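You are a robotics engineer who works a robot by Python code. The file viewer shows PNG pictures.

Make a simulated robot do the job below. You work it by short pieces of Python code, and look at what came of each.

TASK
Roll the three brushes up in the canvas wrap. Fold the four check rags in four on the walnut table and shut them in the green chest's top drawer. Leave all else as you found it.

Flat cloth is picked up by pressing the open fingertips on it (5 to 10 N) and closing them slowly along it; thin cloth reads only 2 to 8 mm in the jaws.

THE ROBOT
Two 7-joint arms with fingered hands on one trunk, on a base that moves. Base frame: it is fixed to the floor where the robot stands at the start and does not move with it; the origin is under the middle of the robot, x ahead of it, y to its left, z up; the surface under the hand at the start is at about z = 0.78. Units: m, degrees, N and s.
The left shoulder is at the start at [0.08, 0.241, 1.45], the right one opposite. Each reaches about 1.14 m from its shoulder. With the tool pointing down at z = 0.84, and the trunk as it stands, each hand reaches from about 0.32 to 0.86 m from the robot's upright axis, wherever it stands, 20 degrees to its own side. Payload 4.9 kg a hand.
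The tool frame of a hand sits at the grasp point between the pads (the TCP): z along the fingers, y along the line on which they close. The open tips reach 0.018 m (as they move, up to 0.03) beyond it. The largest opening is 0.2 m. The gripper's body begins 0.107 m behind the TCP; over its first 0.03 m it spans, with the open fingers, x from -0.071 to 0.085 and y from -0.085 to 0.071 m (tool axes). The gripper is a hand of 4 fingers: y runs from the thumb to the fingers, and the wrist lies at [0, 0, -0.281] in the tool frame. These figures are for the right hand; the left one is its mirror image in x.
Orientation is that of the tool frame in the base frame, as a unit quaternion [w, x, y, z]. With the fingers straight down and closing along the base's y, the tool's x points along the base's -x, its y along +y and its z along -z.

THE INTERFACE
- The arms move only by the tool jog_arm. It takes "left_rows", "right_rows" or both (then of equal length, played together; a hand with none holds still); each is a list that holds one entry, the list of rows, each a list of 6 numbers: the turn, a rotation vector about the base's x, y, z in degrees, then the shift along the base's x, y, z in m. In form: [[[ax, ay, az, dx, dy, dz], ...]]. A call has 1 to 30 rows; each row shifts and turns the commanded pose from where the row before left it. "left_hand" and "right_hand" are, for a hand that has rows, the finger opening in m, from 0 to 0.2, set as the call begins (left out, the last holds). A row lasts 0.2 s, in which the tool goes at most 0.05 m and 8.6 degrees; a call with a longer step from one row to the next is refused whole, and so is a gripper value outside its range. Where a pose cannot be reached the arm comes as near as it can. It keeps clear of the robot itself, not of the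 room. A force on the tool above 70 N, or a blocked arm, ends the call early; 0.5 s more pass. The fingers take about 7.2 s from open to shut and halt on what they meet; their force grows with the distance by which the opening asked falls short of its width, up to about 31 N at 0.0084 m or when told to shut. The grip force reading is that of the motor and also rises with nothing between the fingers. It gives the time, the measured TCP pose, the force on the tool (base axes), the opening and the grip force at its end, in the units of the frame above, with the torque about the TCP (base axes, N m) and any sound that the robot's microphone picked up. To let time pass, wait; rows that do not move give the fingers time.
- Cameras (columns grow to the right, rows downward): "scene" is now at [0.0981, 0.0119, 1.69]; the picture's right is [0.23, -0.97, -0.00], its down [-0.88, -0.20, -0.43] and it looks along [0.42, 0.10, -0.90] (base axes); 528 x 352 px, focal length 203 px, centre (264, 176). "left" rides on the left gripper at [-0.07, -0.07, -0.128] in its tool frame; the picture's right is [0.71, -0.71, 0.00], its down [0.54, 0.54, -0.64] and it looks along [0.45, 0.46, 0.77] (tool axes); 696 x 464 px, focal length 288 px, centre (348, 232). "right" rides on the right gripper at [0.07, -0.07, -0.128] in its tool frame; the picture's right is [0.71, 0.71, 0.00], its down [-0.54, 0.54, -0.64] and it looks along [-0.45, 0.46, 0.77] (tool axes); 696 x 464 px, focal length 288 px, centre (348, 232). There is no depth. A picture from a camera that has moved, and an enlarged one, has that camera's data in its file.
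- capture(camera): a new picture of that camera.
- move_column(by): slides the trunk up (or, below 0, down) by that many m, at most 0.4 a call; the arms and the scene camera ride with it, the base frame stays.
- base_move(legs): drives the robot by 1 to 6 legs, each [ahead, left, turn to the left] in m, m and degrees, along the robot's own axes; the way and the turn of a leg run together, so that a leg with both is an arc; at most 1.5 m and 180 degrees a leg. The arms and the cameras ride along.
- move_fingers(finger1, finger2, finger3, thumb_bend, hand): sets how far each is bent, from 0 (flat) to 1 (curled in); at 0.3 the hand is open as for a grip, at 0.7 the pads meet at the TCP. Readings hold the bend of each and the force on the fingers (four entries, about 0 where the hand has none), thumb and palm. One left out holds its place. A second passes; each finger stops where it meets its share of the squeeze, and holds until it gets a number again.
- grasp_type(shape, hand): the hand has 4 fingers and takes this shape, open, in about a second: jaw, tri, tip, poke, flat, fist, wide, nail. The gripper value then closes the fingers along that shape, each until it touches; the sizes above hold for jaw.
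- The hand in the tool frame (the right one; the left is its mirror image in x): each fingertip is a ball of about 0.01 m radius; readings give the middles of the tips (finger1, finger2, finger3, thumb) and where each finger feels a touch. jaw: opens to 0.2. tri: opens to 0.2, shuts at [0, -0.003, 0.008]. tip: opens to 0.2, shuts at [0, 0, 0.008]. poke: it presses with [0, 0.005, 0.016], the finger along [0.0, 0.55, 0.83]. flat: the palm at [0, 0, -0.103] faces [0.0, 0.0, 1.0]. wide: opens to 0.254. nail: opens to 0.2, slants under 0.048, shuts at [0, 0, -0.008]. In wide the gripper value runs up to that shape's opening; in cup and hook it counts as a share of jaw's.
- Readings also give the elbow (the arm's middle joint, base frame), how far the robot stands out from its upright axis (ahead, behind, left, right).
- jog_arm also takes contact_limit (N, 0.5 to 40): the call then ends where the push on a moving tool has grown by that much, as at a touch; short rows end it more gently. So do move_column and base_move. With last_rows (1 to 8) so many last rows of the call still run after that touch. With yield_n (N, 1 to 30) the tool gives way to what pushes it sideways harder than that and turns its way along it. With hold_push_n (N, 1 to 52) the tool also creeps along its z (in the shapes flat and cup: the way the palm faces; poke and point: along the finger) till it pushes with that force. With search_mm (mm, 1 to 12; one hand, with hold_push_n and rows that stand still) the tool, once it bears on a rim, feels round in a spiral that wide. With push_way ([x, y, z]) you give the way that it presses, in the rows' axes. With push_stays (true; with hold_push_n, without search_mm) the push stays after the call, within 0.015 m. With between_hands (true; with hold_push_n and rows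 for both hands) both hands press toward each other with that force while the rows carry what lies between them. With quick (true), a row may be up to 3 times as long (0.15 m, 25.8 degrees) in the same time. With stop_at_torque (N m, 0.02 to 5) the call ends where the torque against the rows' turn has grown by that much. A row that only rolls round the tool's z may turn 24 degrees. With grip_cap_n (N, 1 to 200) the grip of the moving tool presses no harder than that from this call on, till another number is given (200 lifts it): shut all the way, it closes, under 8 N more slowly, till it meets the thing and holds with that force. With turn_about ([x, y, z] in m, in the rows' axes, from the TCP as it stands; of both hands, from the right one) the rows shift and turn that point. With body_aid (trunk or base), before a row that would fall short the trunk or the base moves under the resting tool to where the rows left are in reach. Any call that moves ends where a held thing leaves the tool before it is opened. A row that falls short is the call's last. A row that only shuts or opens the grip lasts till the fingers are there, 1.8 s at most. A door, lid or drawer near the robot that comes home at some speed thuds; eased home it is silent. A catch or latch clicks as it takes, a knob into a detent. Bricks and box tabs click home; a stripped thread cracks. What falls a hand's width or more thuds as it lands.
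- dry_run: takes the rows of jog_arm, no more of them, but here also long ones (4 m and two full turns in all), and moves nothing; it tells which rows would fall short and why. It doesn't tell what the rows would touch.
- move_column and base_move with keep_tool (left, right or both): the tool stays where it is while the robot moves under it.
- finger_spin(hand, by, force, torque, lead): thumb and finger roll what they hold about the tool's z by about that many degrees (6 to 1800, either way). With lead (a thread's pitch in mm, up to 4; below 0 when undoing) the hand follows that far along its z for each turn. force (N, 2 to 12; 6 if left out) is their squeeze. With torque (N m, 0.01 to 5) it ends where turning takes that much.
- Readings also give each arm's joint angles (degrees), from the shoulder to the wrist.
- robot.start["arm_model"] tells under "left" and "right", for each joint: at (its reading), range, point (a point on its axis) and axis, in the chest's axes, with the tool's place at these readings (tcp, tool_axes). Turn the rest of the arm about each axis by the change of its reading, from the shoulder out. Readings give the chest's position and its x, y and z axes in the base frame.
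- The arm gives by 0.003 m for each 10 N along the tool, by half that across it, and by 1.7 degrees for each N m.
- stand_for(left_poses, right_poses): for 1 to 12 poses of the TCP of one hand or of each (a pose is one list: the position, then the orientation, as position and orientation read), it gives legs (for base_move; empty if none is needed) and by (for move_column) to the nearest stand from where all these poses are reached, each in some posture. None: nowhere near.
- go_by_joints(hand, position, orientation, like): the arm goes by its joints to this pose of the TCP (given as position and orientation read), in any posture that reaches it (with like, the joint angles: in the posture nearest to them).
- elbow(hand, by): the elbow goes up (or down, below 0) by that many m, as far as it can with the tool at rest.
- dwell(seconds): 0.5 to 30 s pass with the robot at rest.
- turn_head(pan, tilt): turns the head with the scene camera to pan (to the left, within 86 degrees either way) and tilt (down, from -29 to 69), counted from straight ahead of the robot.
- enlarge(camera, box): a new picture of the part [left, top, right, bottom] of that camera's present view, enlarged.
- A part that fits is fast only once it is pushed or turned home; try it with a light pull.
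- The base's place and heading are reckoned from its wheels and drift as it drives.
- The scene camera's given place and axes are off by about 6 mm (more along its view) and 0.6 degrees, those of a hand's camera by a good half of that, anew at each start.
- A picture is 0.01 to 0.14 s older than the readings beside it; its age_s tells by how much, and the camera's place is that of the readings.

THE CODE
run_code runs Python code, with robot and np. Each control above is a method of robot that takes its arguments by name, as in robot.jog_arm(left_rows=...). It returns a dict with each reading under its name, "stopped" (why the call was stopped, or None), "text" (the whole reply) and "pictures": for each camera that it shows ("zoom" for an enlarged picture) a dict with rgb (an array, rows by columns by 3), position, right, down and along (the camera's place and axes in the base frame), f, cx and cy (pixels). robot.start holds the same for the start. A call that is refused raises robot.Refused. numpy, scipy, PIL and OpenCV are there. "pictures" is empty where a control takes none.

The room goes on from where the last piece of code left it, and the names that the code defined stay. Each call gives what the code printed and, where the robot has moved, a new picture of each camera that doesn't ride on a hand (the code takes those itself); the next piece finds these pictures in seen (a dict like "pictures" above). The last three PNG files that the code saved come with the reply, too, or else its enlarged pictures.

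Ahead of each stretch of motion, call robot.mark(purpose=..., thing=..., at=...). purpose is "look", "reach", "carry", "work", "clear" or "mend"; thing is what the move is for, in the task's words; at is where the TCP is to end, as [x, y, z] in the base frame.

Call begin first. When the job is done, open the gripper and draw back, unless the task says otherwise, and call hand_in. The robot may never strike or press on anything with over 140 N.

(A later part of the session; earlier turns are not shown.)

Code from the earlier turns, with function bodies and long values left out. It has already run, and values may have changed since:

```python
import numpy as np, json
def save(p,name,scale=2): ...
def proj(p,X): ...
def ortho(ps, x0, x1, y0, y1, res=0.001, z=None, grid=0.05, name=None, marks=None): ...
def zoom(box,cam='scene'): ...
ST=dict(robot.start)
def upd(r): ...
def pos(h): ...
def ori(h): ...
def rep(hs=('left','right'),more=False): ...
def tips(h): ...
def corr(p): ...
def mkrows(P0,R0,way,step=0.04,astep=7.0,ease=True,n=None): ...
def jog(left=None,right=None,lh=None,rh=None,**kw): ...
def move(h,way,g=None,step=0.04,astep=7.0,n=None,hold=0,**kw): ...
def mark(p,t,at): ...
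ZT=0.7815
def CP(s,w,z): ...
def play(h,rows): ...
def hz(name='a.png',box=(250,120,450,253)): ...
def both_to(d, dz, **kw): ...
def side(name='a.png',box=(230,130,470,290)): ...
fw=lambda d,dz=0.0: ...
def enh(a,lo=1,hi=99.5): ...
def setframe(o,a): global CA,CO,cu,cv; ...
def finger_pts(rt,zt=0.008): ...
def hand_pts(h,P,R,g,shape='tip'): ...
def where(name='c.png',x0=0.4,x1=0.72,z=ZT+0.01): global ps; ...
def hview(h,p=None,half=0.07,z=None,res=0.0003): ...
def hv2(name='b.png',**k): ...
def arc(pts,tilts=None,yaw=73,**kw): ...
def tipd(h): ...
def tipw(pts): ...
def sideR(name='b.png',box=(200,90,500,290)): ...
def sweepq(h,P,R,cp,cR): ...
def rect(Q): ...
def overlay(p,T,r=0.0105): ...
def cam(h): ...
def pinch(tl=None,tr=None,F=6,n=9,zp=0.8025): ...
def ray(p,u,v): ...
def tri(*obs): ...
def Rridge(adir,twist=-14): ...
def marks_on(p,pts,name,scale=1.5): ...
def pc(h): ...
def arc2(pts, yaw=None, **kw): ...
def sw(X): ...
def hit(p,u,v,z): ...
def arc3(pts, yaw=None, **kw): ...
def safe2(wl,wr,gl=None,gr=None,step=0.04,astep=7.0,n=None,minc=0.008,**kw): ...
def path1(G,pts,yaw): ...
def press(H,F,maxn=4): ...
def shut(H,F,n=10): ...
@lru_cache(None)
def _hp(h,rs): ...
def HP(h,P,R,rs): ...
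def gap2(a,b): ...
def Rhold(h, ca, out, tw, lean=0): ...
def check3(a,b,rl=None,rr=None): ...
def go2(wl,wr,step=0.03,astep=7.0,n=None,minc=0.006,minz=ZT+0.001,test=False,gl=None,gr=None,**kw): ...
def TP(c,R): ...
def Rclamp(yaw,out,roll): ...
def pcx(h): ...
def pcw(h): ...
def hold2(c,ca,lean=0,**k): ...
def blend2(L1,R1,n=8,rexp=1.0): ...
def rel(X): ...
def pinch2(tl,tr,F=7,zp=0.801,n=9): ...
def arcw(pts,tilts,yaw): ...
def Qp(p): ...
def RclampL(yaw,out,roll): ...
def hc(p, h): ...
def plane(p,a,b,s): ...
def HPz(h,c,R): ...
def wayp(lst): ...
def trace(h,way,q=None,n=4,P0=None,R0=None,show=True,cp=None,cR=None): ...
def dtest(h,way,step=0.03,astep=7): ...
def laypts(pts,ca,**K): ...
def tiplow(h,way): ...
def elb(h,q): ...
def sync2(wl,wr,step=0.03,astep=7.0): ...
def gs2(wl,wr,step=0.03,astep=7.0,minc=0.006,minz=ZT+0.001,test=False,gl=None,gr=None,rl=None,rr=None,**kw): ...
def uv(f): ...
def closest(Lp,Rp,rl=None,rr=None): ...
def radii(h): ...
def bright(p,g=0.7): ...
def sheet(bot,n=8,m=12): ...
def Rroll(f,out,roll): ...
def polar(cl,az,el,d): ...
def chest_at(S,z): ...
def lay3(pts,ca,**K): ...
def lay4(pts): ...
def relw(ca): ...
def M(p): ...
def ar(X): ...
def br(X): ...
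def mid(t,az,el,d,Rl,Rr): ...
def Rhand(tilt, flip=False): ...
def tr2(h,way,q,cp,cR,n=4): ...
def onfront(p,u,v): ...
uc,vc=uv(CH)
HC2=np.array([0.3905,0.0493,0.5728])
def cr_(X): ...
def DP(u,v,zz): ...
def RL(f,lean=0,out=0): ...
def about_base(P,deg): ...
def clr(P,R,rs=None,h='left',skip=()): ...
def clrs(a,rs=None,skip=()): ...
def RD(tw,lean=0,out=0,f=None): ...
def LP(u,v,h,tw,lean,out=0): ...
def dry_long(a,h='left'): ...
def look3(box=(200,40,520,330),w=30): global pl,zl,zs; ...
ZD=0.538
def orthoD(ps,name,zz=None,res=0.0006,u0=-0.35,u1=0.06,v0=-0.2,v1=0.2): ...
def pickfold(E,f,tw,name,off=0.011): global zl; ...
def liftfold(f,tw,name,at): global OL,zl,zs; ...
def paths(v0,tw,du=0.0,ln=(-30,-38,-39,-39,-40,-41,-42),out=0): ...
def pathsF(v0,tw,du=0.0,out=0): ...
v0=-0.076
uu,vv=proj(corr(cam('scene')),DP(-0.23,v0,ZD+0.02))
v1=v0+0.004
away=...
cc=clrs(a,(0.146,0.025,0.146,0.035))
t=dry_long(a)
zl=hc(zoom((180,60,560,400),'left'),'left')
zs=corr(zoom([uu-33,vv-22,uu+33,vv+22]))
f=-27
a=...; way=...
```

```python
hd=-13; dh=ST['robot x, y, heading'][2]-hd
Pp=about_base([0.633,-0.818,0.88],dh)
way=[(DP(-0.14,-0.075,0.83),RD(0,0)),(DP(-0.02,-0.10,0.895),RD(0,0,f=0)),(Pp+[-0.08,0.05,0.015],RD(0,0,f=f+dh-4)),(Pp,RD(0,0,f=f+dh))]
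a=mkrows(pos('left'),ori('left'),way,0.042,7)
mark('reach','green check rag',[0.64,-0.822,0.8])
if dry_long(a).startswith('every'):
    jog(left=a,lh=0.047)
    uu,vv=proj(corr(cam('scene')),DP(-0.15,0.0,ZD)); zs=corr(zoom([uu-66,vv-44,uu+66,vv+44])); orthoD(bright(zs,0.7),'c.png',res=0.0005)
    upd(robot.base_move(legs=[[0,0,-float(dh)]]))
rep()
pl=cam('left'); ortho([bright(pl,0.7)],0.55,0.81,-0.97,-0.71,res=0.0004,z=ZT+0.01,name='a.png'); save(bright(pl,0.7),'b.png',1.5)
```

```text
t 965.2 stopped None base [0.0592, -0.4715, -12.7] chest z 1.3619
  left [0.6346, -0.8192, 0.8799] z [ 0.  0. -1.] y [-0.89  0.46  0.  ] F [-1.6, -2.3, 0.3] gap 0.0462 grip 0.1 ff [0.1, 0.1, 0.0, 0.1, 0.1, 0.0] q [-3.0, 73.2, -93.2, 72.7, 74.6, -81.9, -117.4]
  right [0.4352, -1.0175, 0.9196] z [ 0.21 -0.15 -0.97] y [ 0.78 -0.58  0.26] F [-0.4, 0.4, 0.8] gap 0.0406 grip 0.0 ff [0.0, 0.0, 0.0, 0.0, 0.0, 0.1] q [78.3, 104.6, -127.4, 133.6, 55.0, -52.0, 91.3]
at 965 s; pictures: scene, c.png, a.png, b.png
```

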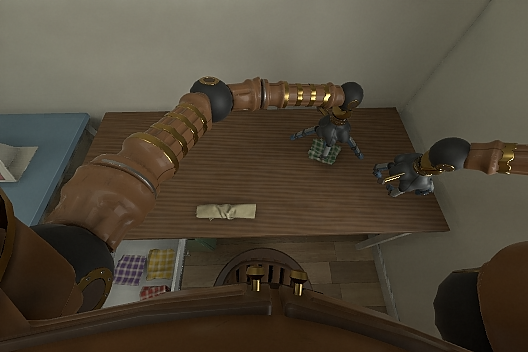

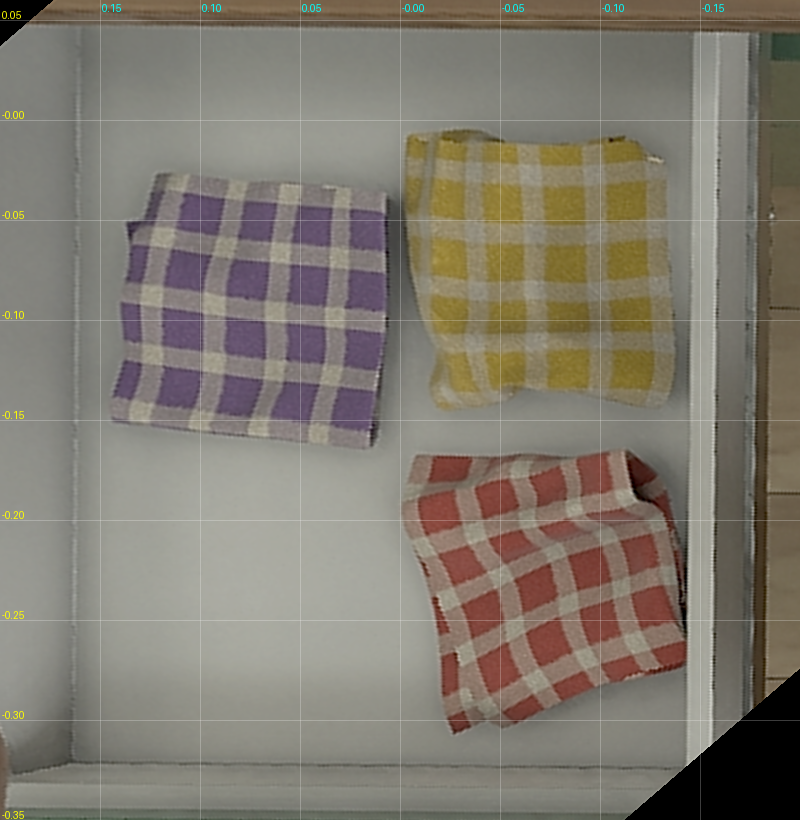

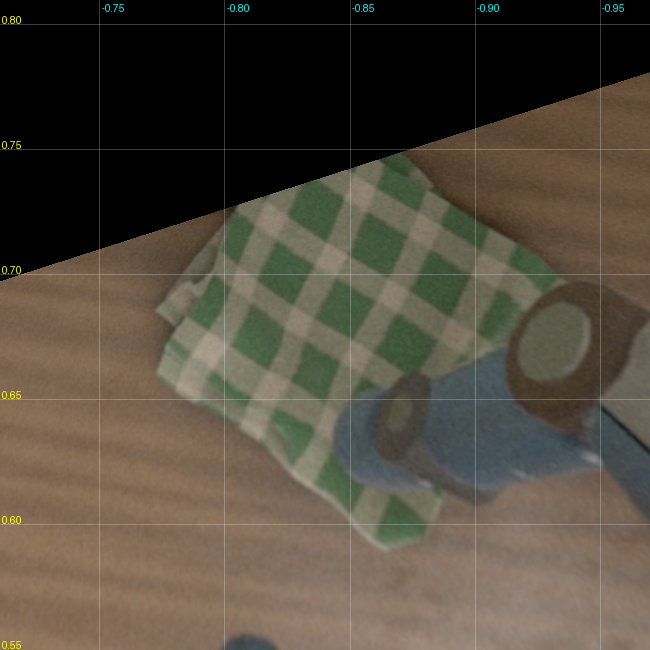

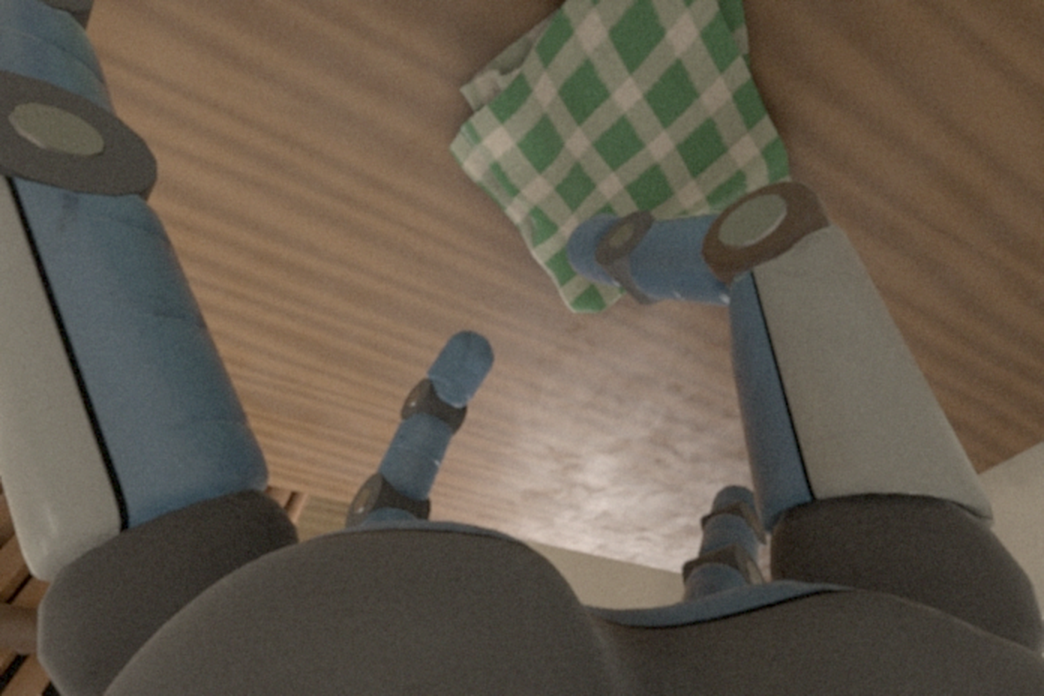

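```python
u0,v0_=proj(pl,[0.69,-0.79,ZT+0.01]); print(u0,v0_)
zl=hc(zoom((max(u0-70,0),0,u0+110,120),'left'),'left'); save(bright(zl,0.6),'a.png',1.5)
uu,vv=proj(corr(cam('scene')),[0.68,-0.84,ZT]); zs=corr(zoom([uu-24,vv-16,uu+24,vv+16])); save(bright(zs,0.6),'b.png',2)
pr=cam('right'); u1,v1=proj(pr,[0.68,-0.85,ZT+0.01]); print(u1,v1)
if 0<u1<696 and 0<v1<464:
    zr=hc(zoom((max(u1-90,0),max(v1-60,0),min(u1+90,695),min(v1+60,463)),'right'),'right'); save(bright(zr,0.6),'c.png',1.5)
```

```text
334.67903127823575 62.01440925366384
740.5293576149985 -127.72271587038233
at 965 s; pictures: a.png, b.png
```

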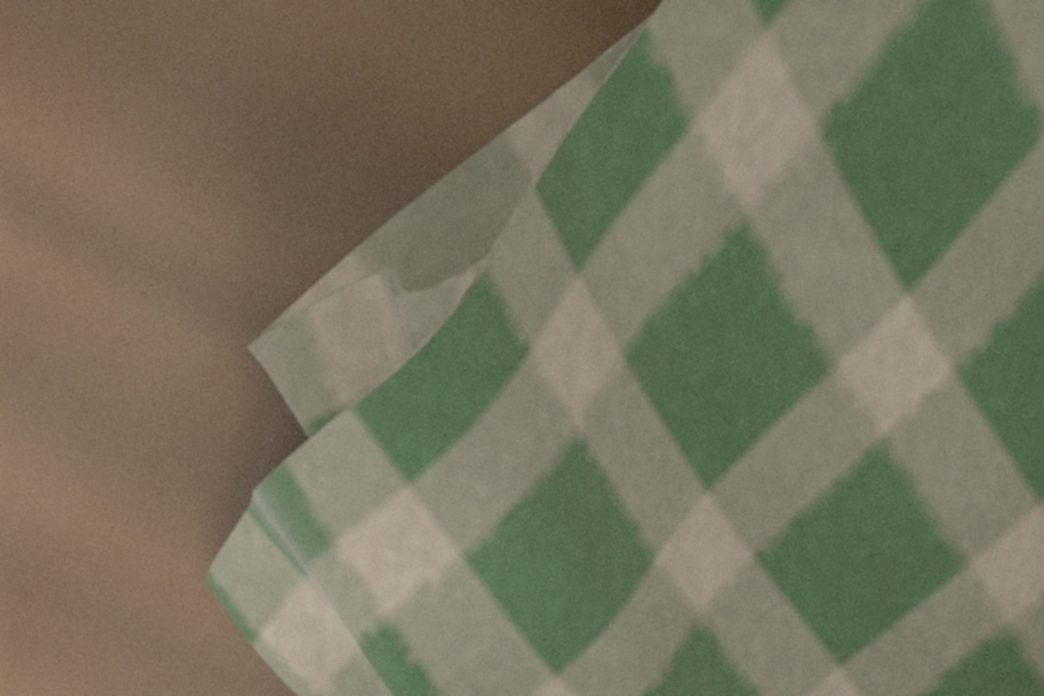

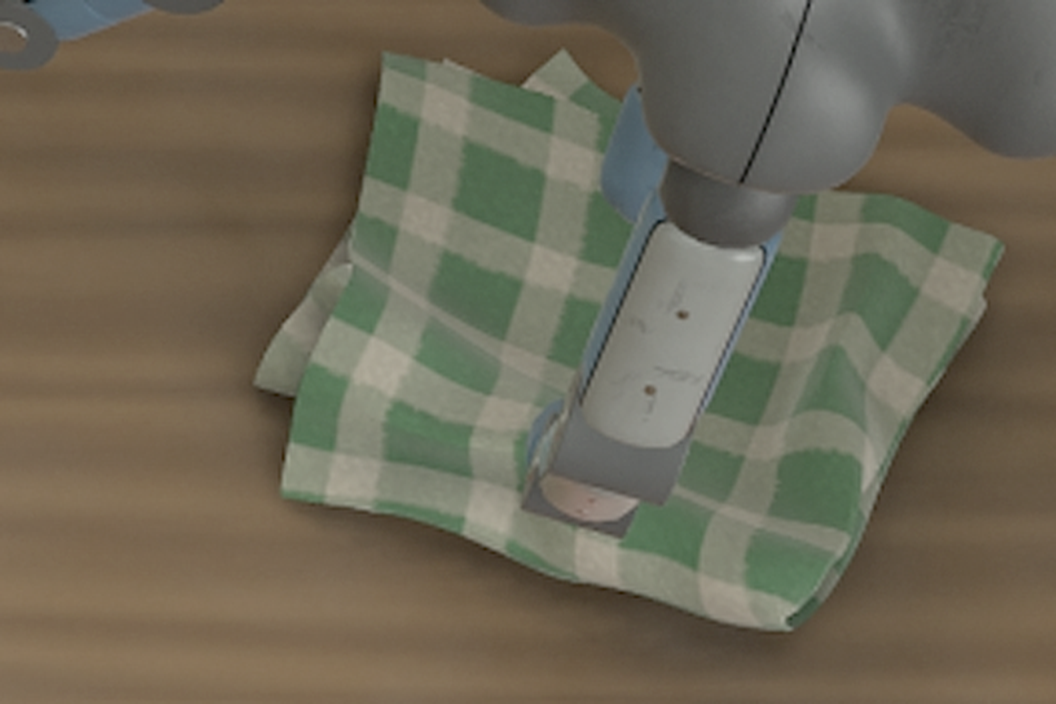

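```python
f=-29; pickfold([0.627,-0.823],f,0,'green check rag',off=0.015)
```

```text
pressed [('left', 0.8008, 7.0)] 0
shut [('left', 0.8019, 7.1, 0.0194, 31.3)]
t 972.1 stopped None base [0.0593, -0.4715, -12.6] chest z 1.3621
  left [0.6413, -0.83, 0.8019] z [ 0. -0. -1.] y [-0.88  0.48 -0.  ] F [-0.3, -1.4, 7.1] gap 0.0 grip 31.3 ff [0.1, 0.0, 0.0, 0.1, 0.0, 0.0] q [-7.4, 68.6, -94.8, 62.4, 72.6, -75.8, -123.7]
at 972 s; pictures: scene, a.png, b.png
```

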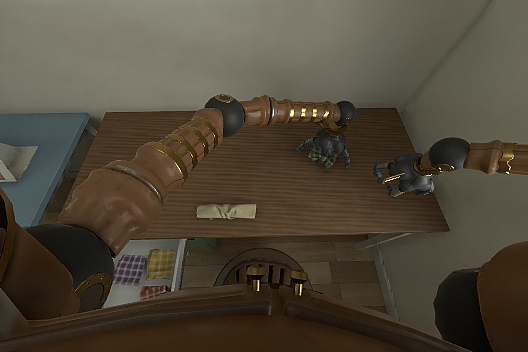

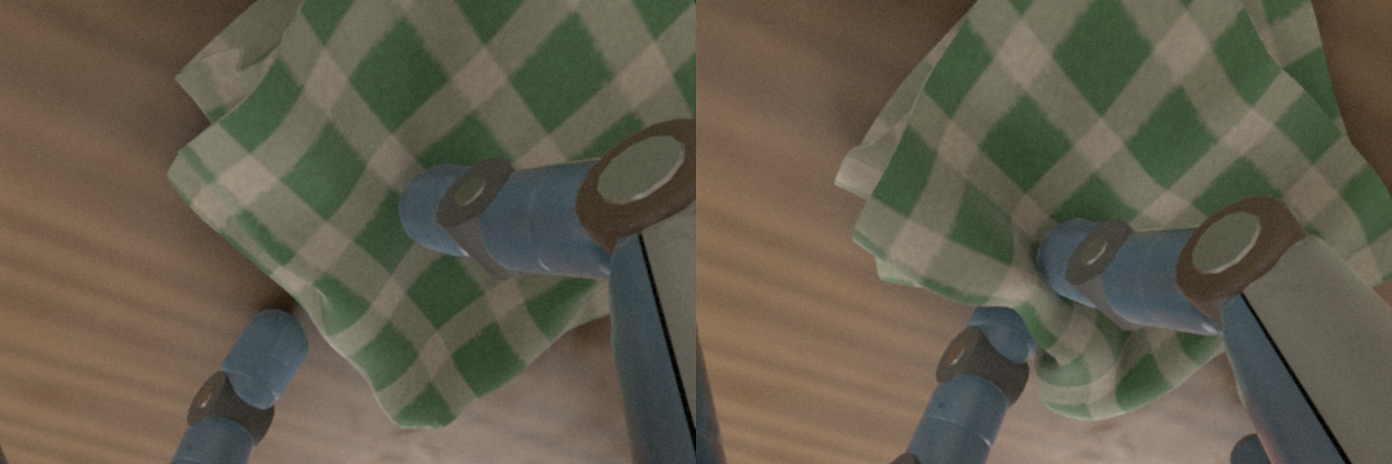

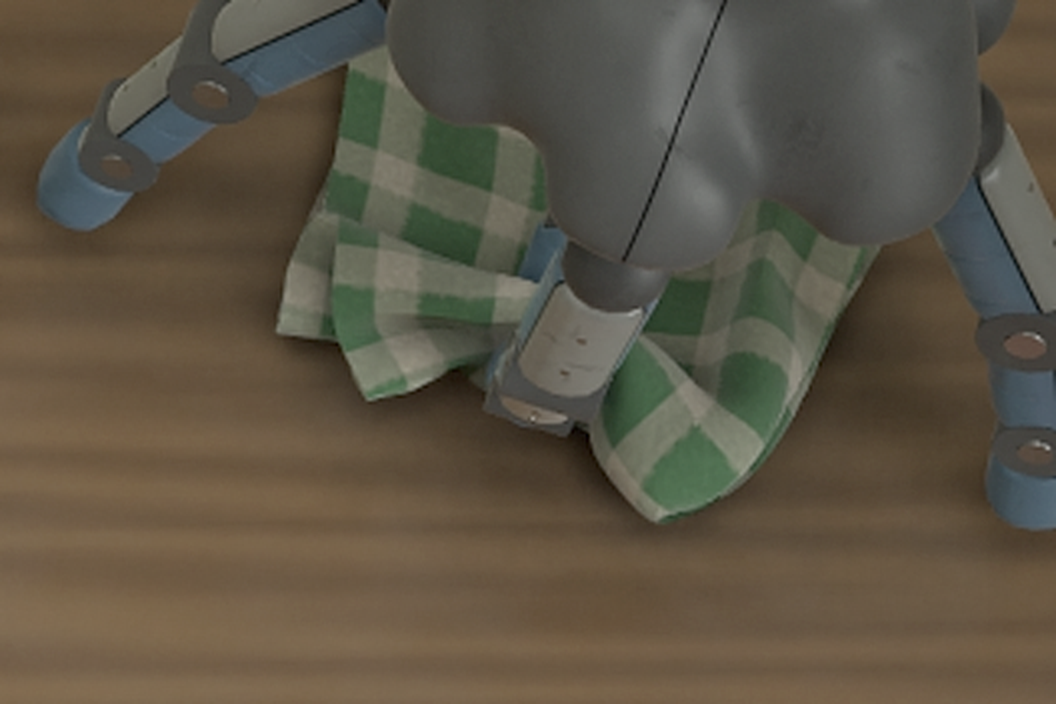

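```python
liftfold(f,0,'green check rag',DP(-0.2,0.078,0.585))
```

```text
t 975.8 stopped None base [0.0593, -0.4715, -12.6] chest z 1.3618
  left [0.6666, -0.8448, 0.9589] z [ 0.    0.01 -1.  ] y [-0.88  0.48  0.  ] F [-0.9, -2.4, 1.6] gap 0.124 grip 0.1 ff [0.1, 0.1, 0.1, 0.0, 0.0, 0.0] q [-6.6, 79.1, -89.3, 66.4, 79.3, -86.4, -123.2]
0.019
at 976 s; pictures: scene, a.png, b.png
```

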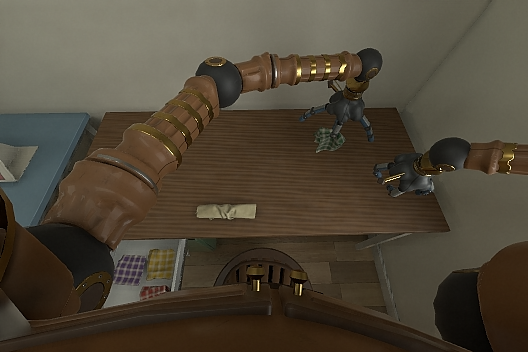

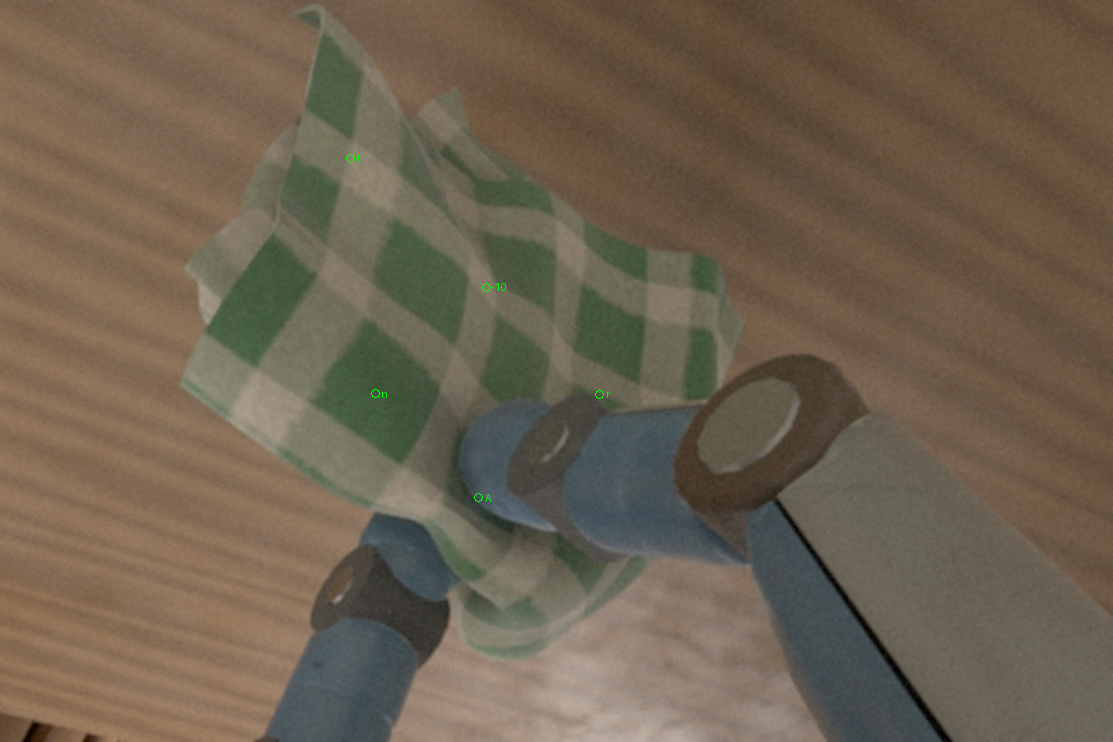

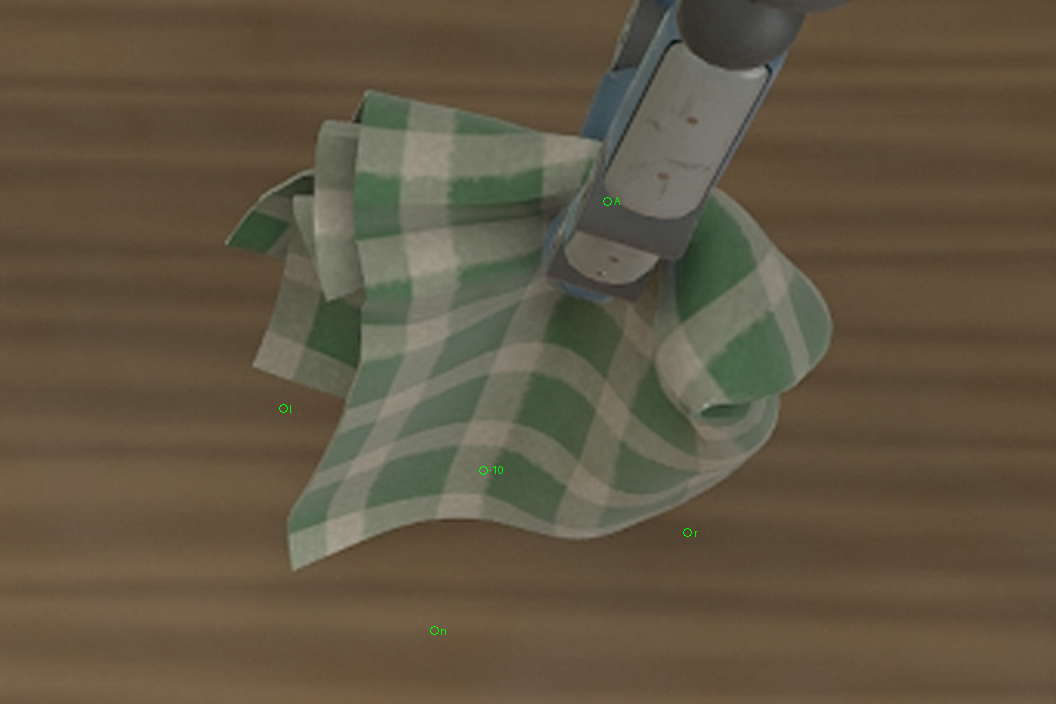

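```python
mark('carry','green check rag',DP(-0.218,0.08,0.585))
upd(robot.base_move(legs=[[0,0,float(31-ST['robot x, y, heading'][2])]])); rep('left'); print(tipd('left'),radii('left'))
uu,vv=proj(corr(cam('scene')),DP(-0.15,0.0,ZD)); zs=corr(zoom([uu-66,vv-44,uu+66,vv+44])); orthoD(bright(zs,0.7),'b.png',zz=0.61,u0=-0.42,v0=-0.24,v1=0.24,res=0.0007)
v0=0.08; OL=pcx('left')
carry=[LP(0.2,-0.2,0.42,60,0),LP(0.02,-0.03,0.415,115,0),LP(-0.125,0.06,0.36,165,3),LP(-0.235,v0,0.25,180,8),LP(-0.256,v0,0.172,180,16)]
lay=[LP(-0.288,v0,0.142,180,21),LP(-0.277,v0,0.114,180,24),LP(-0.256,v0,0.087,180,27),LP(-0.235,v0,0.062,180,30,-2),LP(-0.218,v0,0.043,180,30,-4)]
a=mkrows(pos('left'),ori('left'),carry+lay,0.03,7); print(len(a),clrs(a)[-16:],dry_long(a))
```

```text
t 978.4 stopped None base [0.0558, -0.4749, 31.1] chest z 1.3618
  left [0.7572, -0.3244, 0.959] z [-0.    0.01 -1.  ] y [-0.97 -0.25  0.  ] F [2.1, -2.3, 0.8] gap 0.1237 grip 0.1 ff [0.0, 0.1, 0.1, 0.0, 0.1, 0.0] q [-6.6, 79.0, -89.3, 66.4, 79.3, -86.4, -123.2]
0.0186 (0.146, 0.015, 0.146, 0.002)
40 [(0.147, 'table'), (0.146, 'table'), (0.148, 'table'), (0.153, 'table'), (0.157, 'table'), (0.165, 'table'), (0.159, 'front'), (0.132, 'front'), (0.106, 'front'), (0.078, 'front'), (0.05, 'front'), (0.045, 'front'), (0.051, 'lwall'), (0.038, 'lwall'), (0.027, 'lwall'), (0.021, 'lwall')] every row is in reach
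at 979 s; pictures: scene, b.png
```

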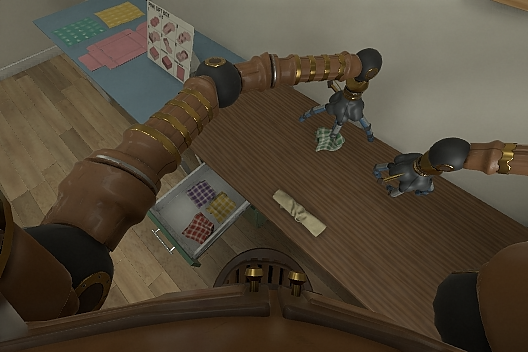

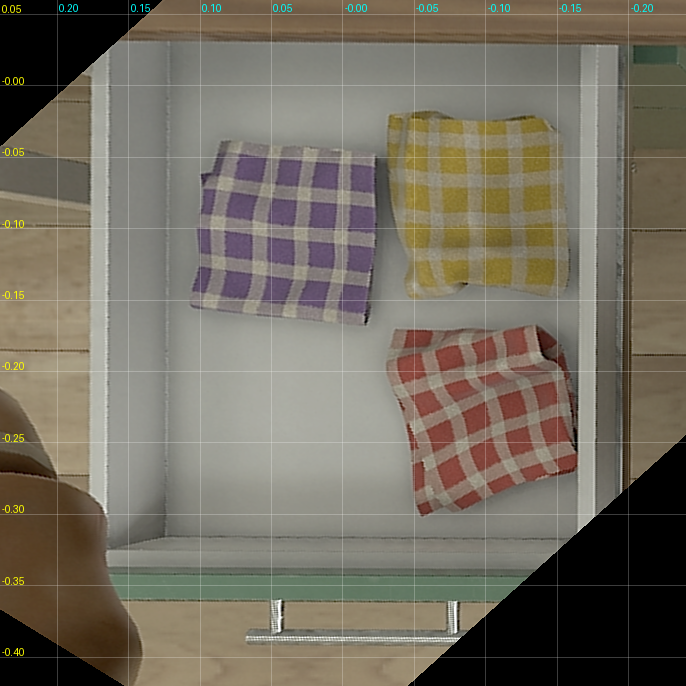

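```python
lay=lay[:3]+[LP(-0.235,v0,0.063,180,30),LP(-0.218,v0,0.045,180,30)]
a=mkrows(pos('left'),ori('left'),carry+lay,0.03,7); print(min(clrs(a)),dry_long(a))
move('left',carry,step=0.032,astep=7); print(tipd('left'),cr_(pcw('left')))
zl0=hc(zoom((180,20,540,330),'left'),'left'); save(bright(zl0,0.7),'c.png',1.3)
if tipd('left')>0.016: move('left',lay,step=0.018,astep=6)
rep('left'); print(tipd('left'),cr_(pcw('left')))
zl=hc(zoom((180,30,560,360),'left'),'left'); uu,vv=proj(corr(cam('scene')),DP(-0.24,v0,ZD+0.02)); zs=corr(zoom([uu-33,vv-22,uu+33,vv+22]))
save(bright(zl,0.7),'a.png',1.5); save(bright(zs,0.7),'b.png',2)
```

```text
(0.02, 'lwall') every row is in reach
0.021 [-0.257  0.079  0.71 ]
t 990.4 stopped None base [0.0558, -0.4749, 31.1] chest z 1.3626
  left [0.18, 0.1514, 0.5932] z [-0.49  0.05 -0.87] y [ 0.86 -0.09 -0.49] F [0.4, -1.1, -0.3] gap 0.1237 grip 0.1 ff [0.1, 0.0, 0.1, 0.0, 0.0, 0.1] q [72.6, 48.5, -118.2, 80.8, 44.4, -92.2, -6.4]
0.0214 [-0.218  0.078  0.584]
at 990 s; pictures: scene, c.png, a.png, b.png
```

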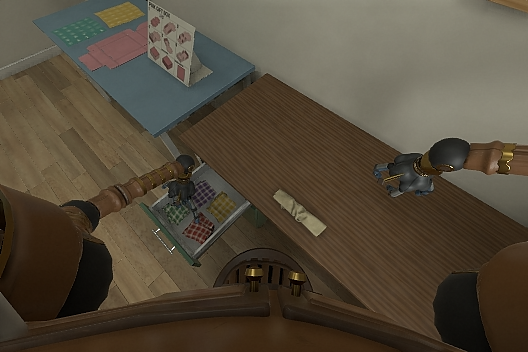

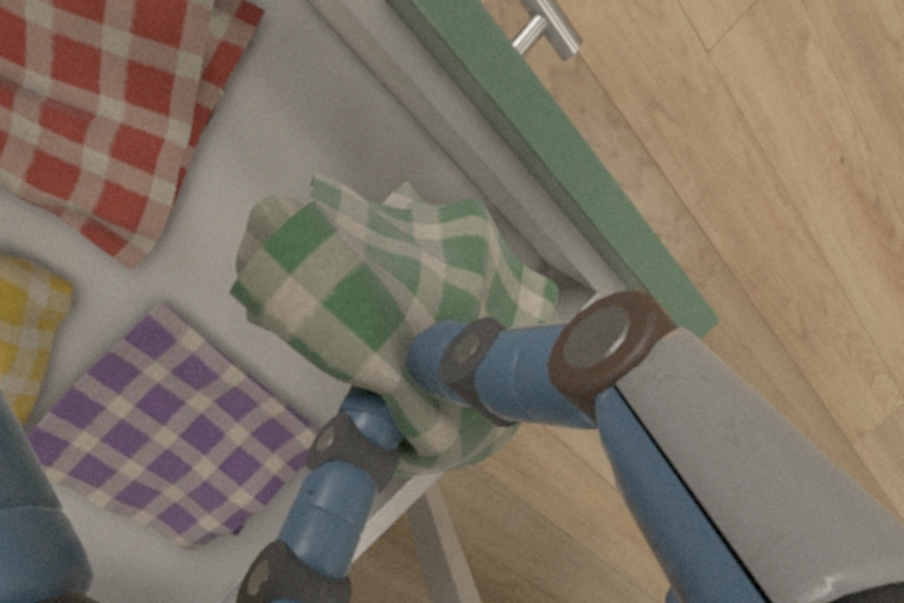

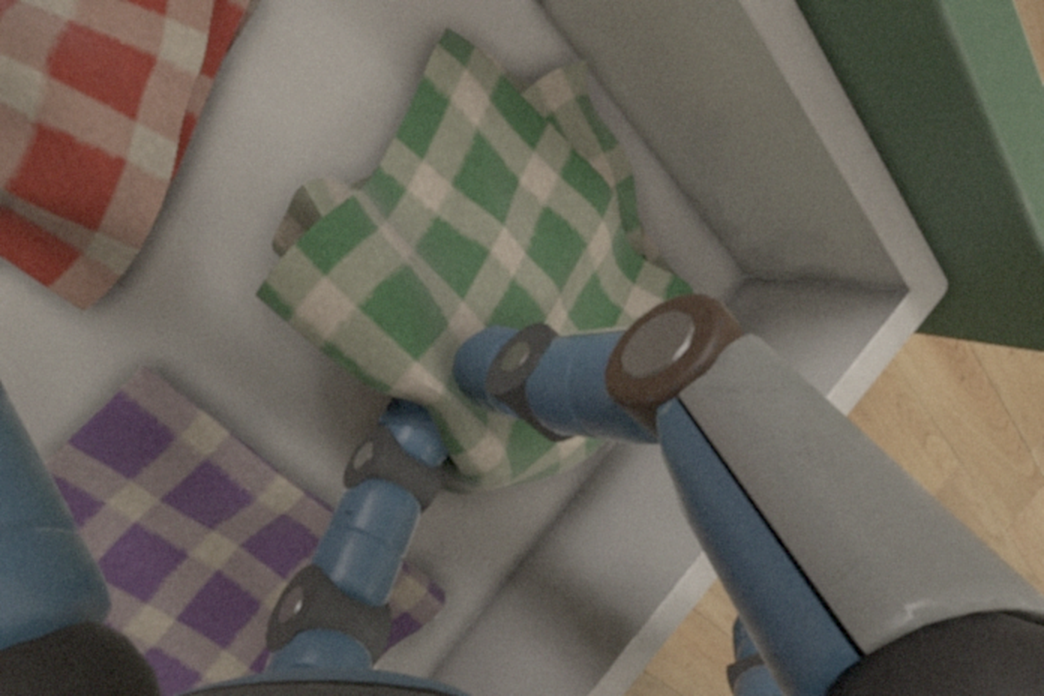

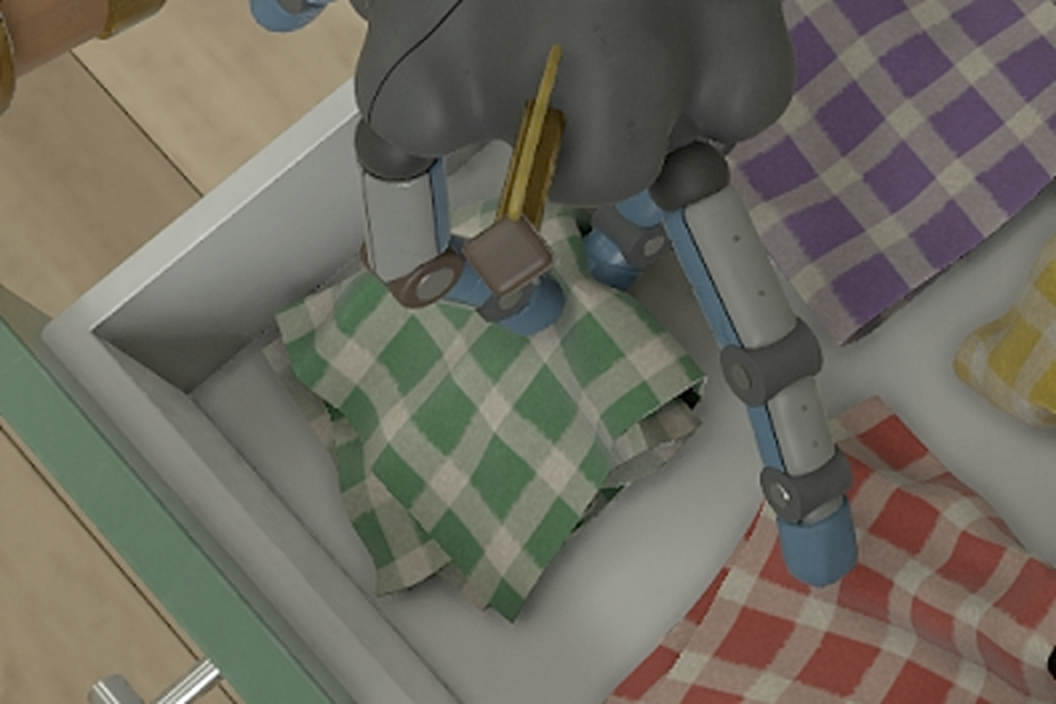

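```python
v1=v0-0.01
w0=[LP(-0.208,v1,0.044,180,29)]
away=[LP(-0.19,v1,0.048,180,25),LP(-0.172,v1,0.056,180,19),LP(-0.158,v1,0.08,180,12),LP(-0.165,v1,0.14,180,3)]
a0=mkrows(pos('left'),ori('left'),w0,0.006,4); a=mkrows(*w0[0],away,0.014,4); cc=clrs(a0+a,(0.146,0.03,0.146,0.025)); t=dry_long(a0+a); print(cc,t)
if min(cc)[0]>0.004 and t.startswith('every'):
    mark('carry','green check rag',w0[0][0]); jog(left=a0)
    mark('clear','green check rag',away[-1][0])
    upd(robot.move_fingers(hand='left',finger2=0.61,thumb_bend=0.655)); print(radii('left'))
    move('left',away,step=0.014,astep=4)
rep('left')
zl=hc(zoom((180,30,560,360),'left'),'left'); zs=corr(zoom([uu-33,vv-22,uu+33,vv+22]))
save(bright(zl,0.7),'a.png',1.5); save(bright(zs,0.7),'b.png',2)
```

```text
[(0.019, 'lwall'), (0.017, 'lwall'), (0.015, 'lwall'), (0.013, 'lwall'), (0.012, 'lwall'), (0.013, 'lwall'), (0.015, 'lwall'), (0.019, 'lwall'), (0.024, 'lwall'), (0.031, 'lwall'), (0.038, 'lwall'), (0.048, 'lwall'), (0.058, 'lwall'), (0.07, 'lwall'), (0.079, 'lwall'), (0.084, 'lwall')] every row is in reach
(0.146, 0.033, 0.146, 0.022)
t 995.6 stopped None base [0.0558, -0.4749, 31.0] chest z 1.3626
  left [0.2278, 0.1365, 0.685] z [-0.05  0.   -1.  ] y [ 0.99 -0.1  -0.05] F [2.0, -1.9, -0.4] gap 0.1283 grip 0.1 ff [0.0, 0.1, 0.0, 0.1, 0.0, 0.0] q [92.4, 53.0, -118.6, 106.1, 45.4, -81.0, -8.8]
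at 996 s; pictures: scene, a.png, b.png
```

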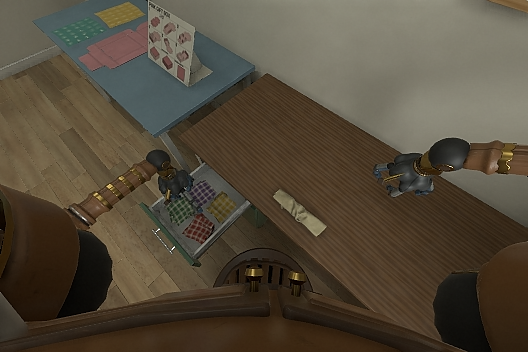

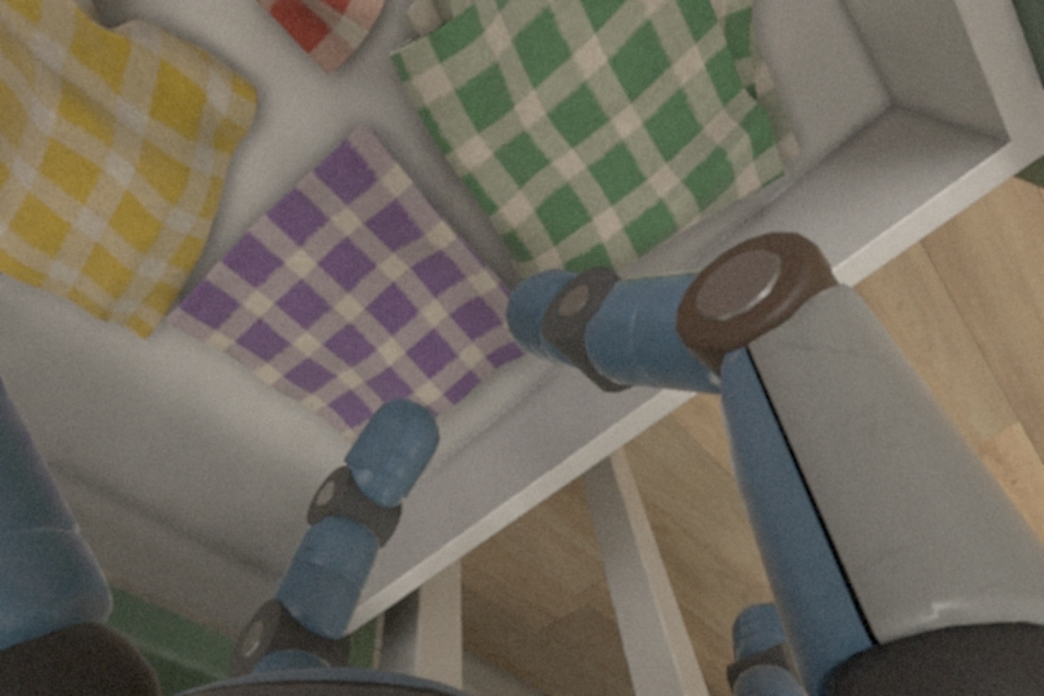

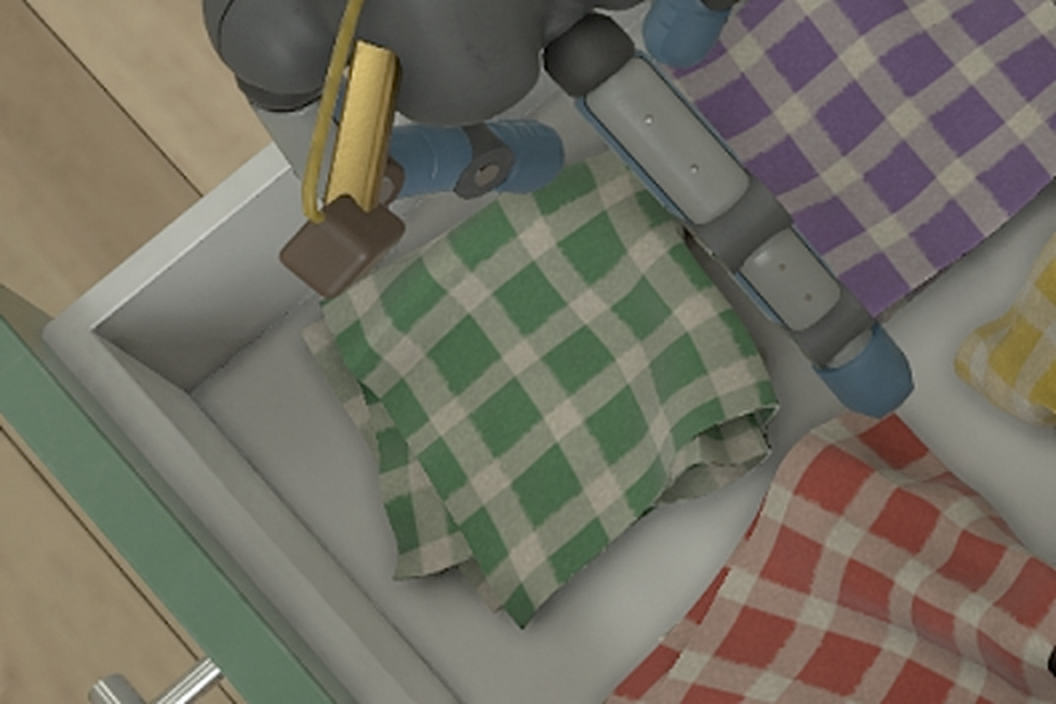

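```python
pl=cam('left'); save(bright(pl,0.7),'a.png',1.5)
uu,vv=proj(corr(cam('scene')),DP(-0.16,-0.0,ZD)); zs=corr(zoom([uu-48,vv-32,uu+48,vv+32])); orthoD(bright(zs,0.7),'b.png',res=0.0005)
orthoD(bright(pl,0.7),'c.png',res=0.0005)
def cr3(X): return np.round([(X-HC2)@uc,(X-HC2)@vc,X[2]-ZD],3)
print(cr3(np.array(pl['position'])),cr3(np.array(zs['position'])))
```

```text
[-0.235  0.001  0.277] [-0.196 -0.485  1.062]
at 996 s; pictures: a.png, b.png, c.png
```

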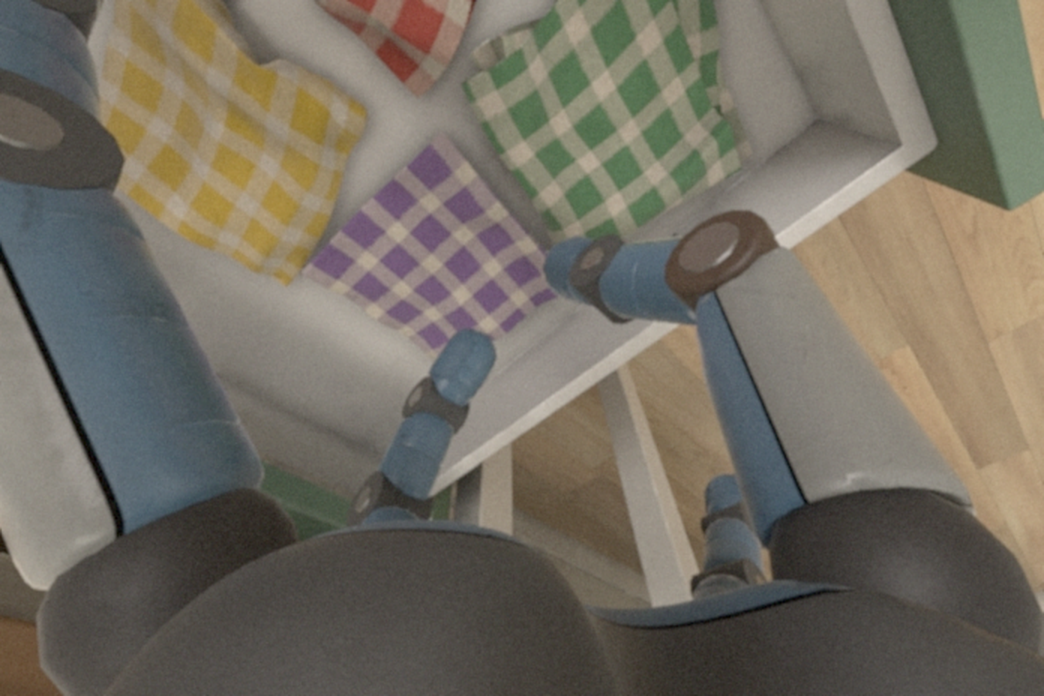

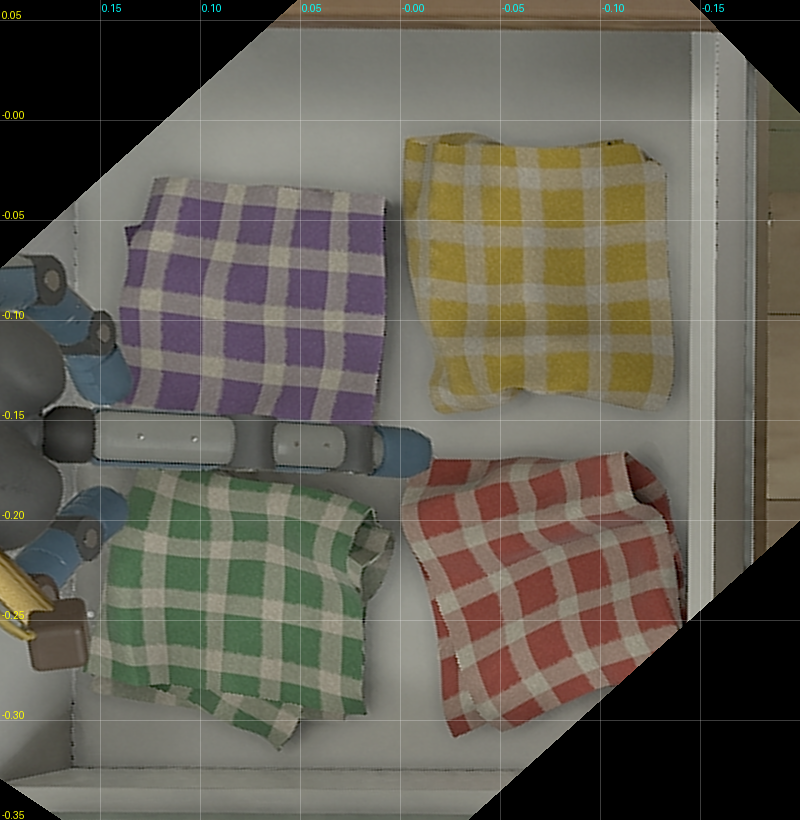

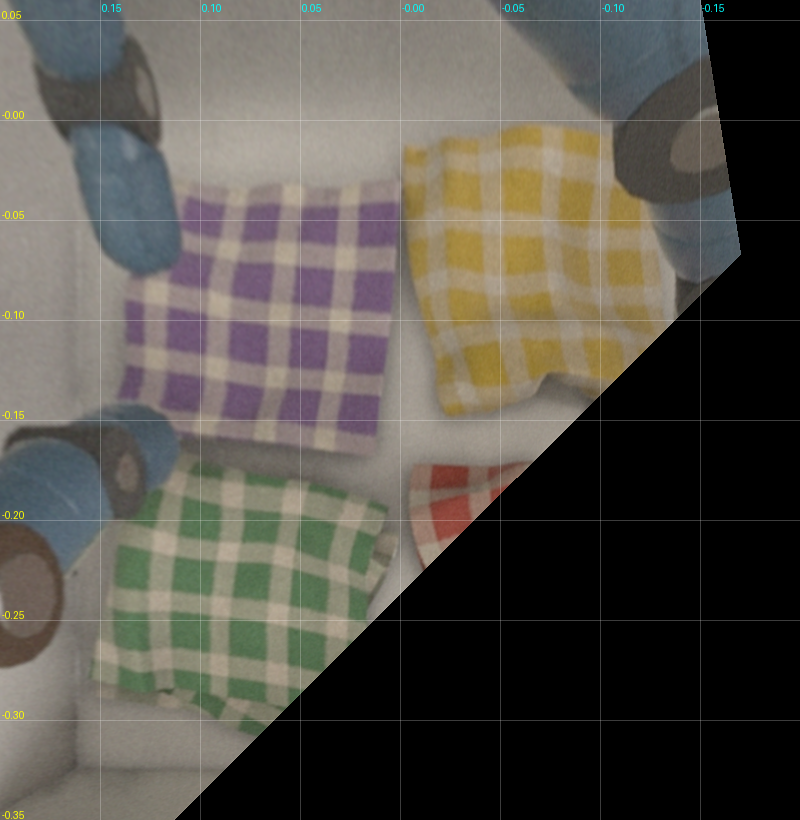

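```python
OL=np.array([0,0,0.008])
way=[LP(-0.2,-0.02,0.135,180,2,-3),LP(-0.228,-0.108,0.095,180,0,-7)]
dn=[LP(-0.228,-0.108,0.014,180,0,-7)]
a=mkrows(pos('left'),ori('left'),way+dn,0.03,6); cc=clrs(a,(0.146,0.05,0.146,0.05),skip=('floor',)); print(cc,dry_long(a))
mark('reach','red check rag',dn[0][0])
if min(cc)[0]>0.004 and dry_long(a).startswith('every'): move('left',way,g=0.022,step=0.03)
rep('left')
pl=cam('left'); zl=hc(zoom((220,40,520,320),'left'),'left'); save(bright(zl,0.7),'a.png',1.6)
print([cr3(t) for t in tips('left')])
```

```text
[(0.08, 'lwall'), (0.077, 'lwall'), (0.075, 'rwall'), (0.066, 'rwall'), (0.056, 'rwall'), (0.049, 'rwall'), (0.042, 'front'), (0.031, 'front'), (0.019, 'fwall'), (0.011, 'fwall'), (0.005, 'fwall'), (0.004, 'fwall')] left hand would fall short: row 8, 9, 10, 11 (row 8: joint 1, 3 at its end (1 is at the shoulder); short by 0.01 m and 1.0 degrees; another posture of the arm reaches the last pose; with body_aid the robot looks for a place from which the rows are in reach)
t 995.6 stopped None base [0.0558, -0.4749, 31.0] chest z 1.3626
  left [0.2278, 0.1365, 0.685] z [-0.05  0.   -1.  ] y [ 0.99 -0.1  -0.05] F [2.0, -1.9, -0.4] gap 0.1283 grip 0.1 ff [0.0, 0.1, 0.0, 0.1, 0.0, 0.0] q [92.4, 53.0, -118.6, 106.1, 45.4, -81.0, -8.8]
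[array([-0.17 , -0.07 ,  0.157]), array([-0.139,  0.07 ,  0.138]), array([-0.17 ,  0.21 ,  0.156]), array([-0.193,  0.069,  0.14 ])]
at 996 s; pictures: scene, a.png
```

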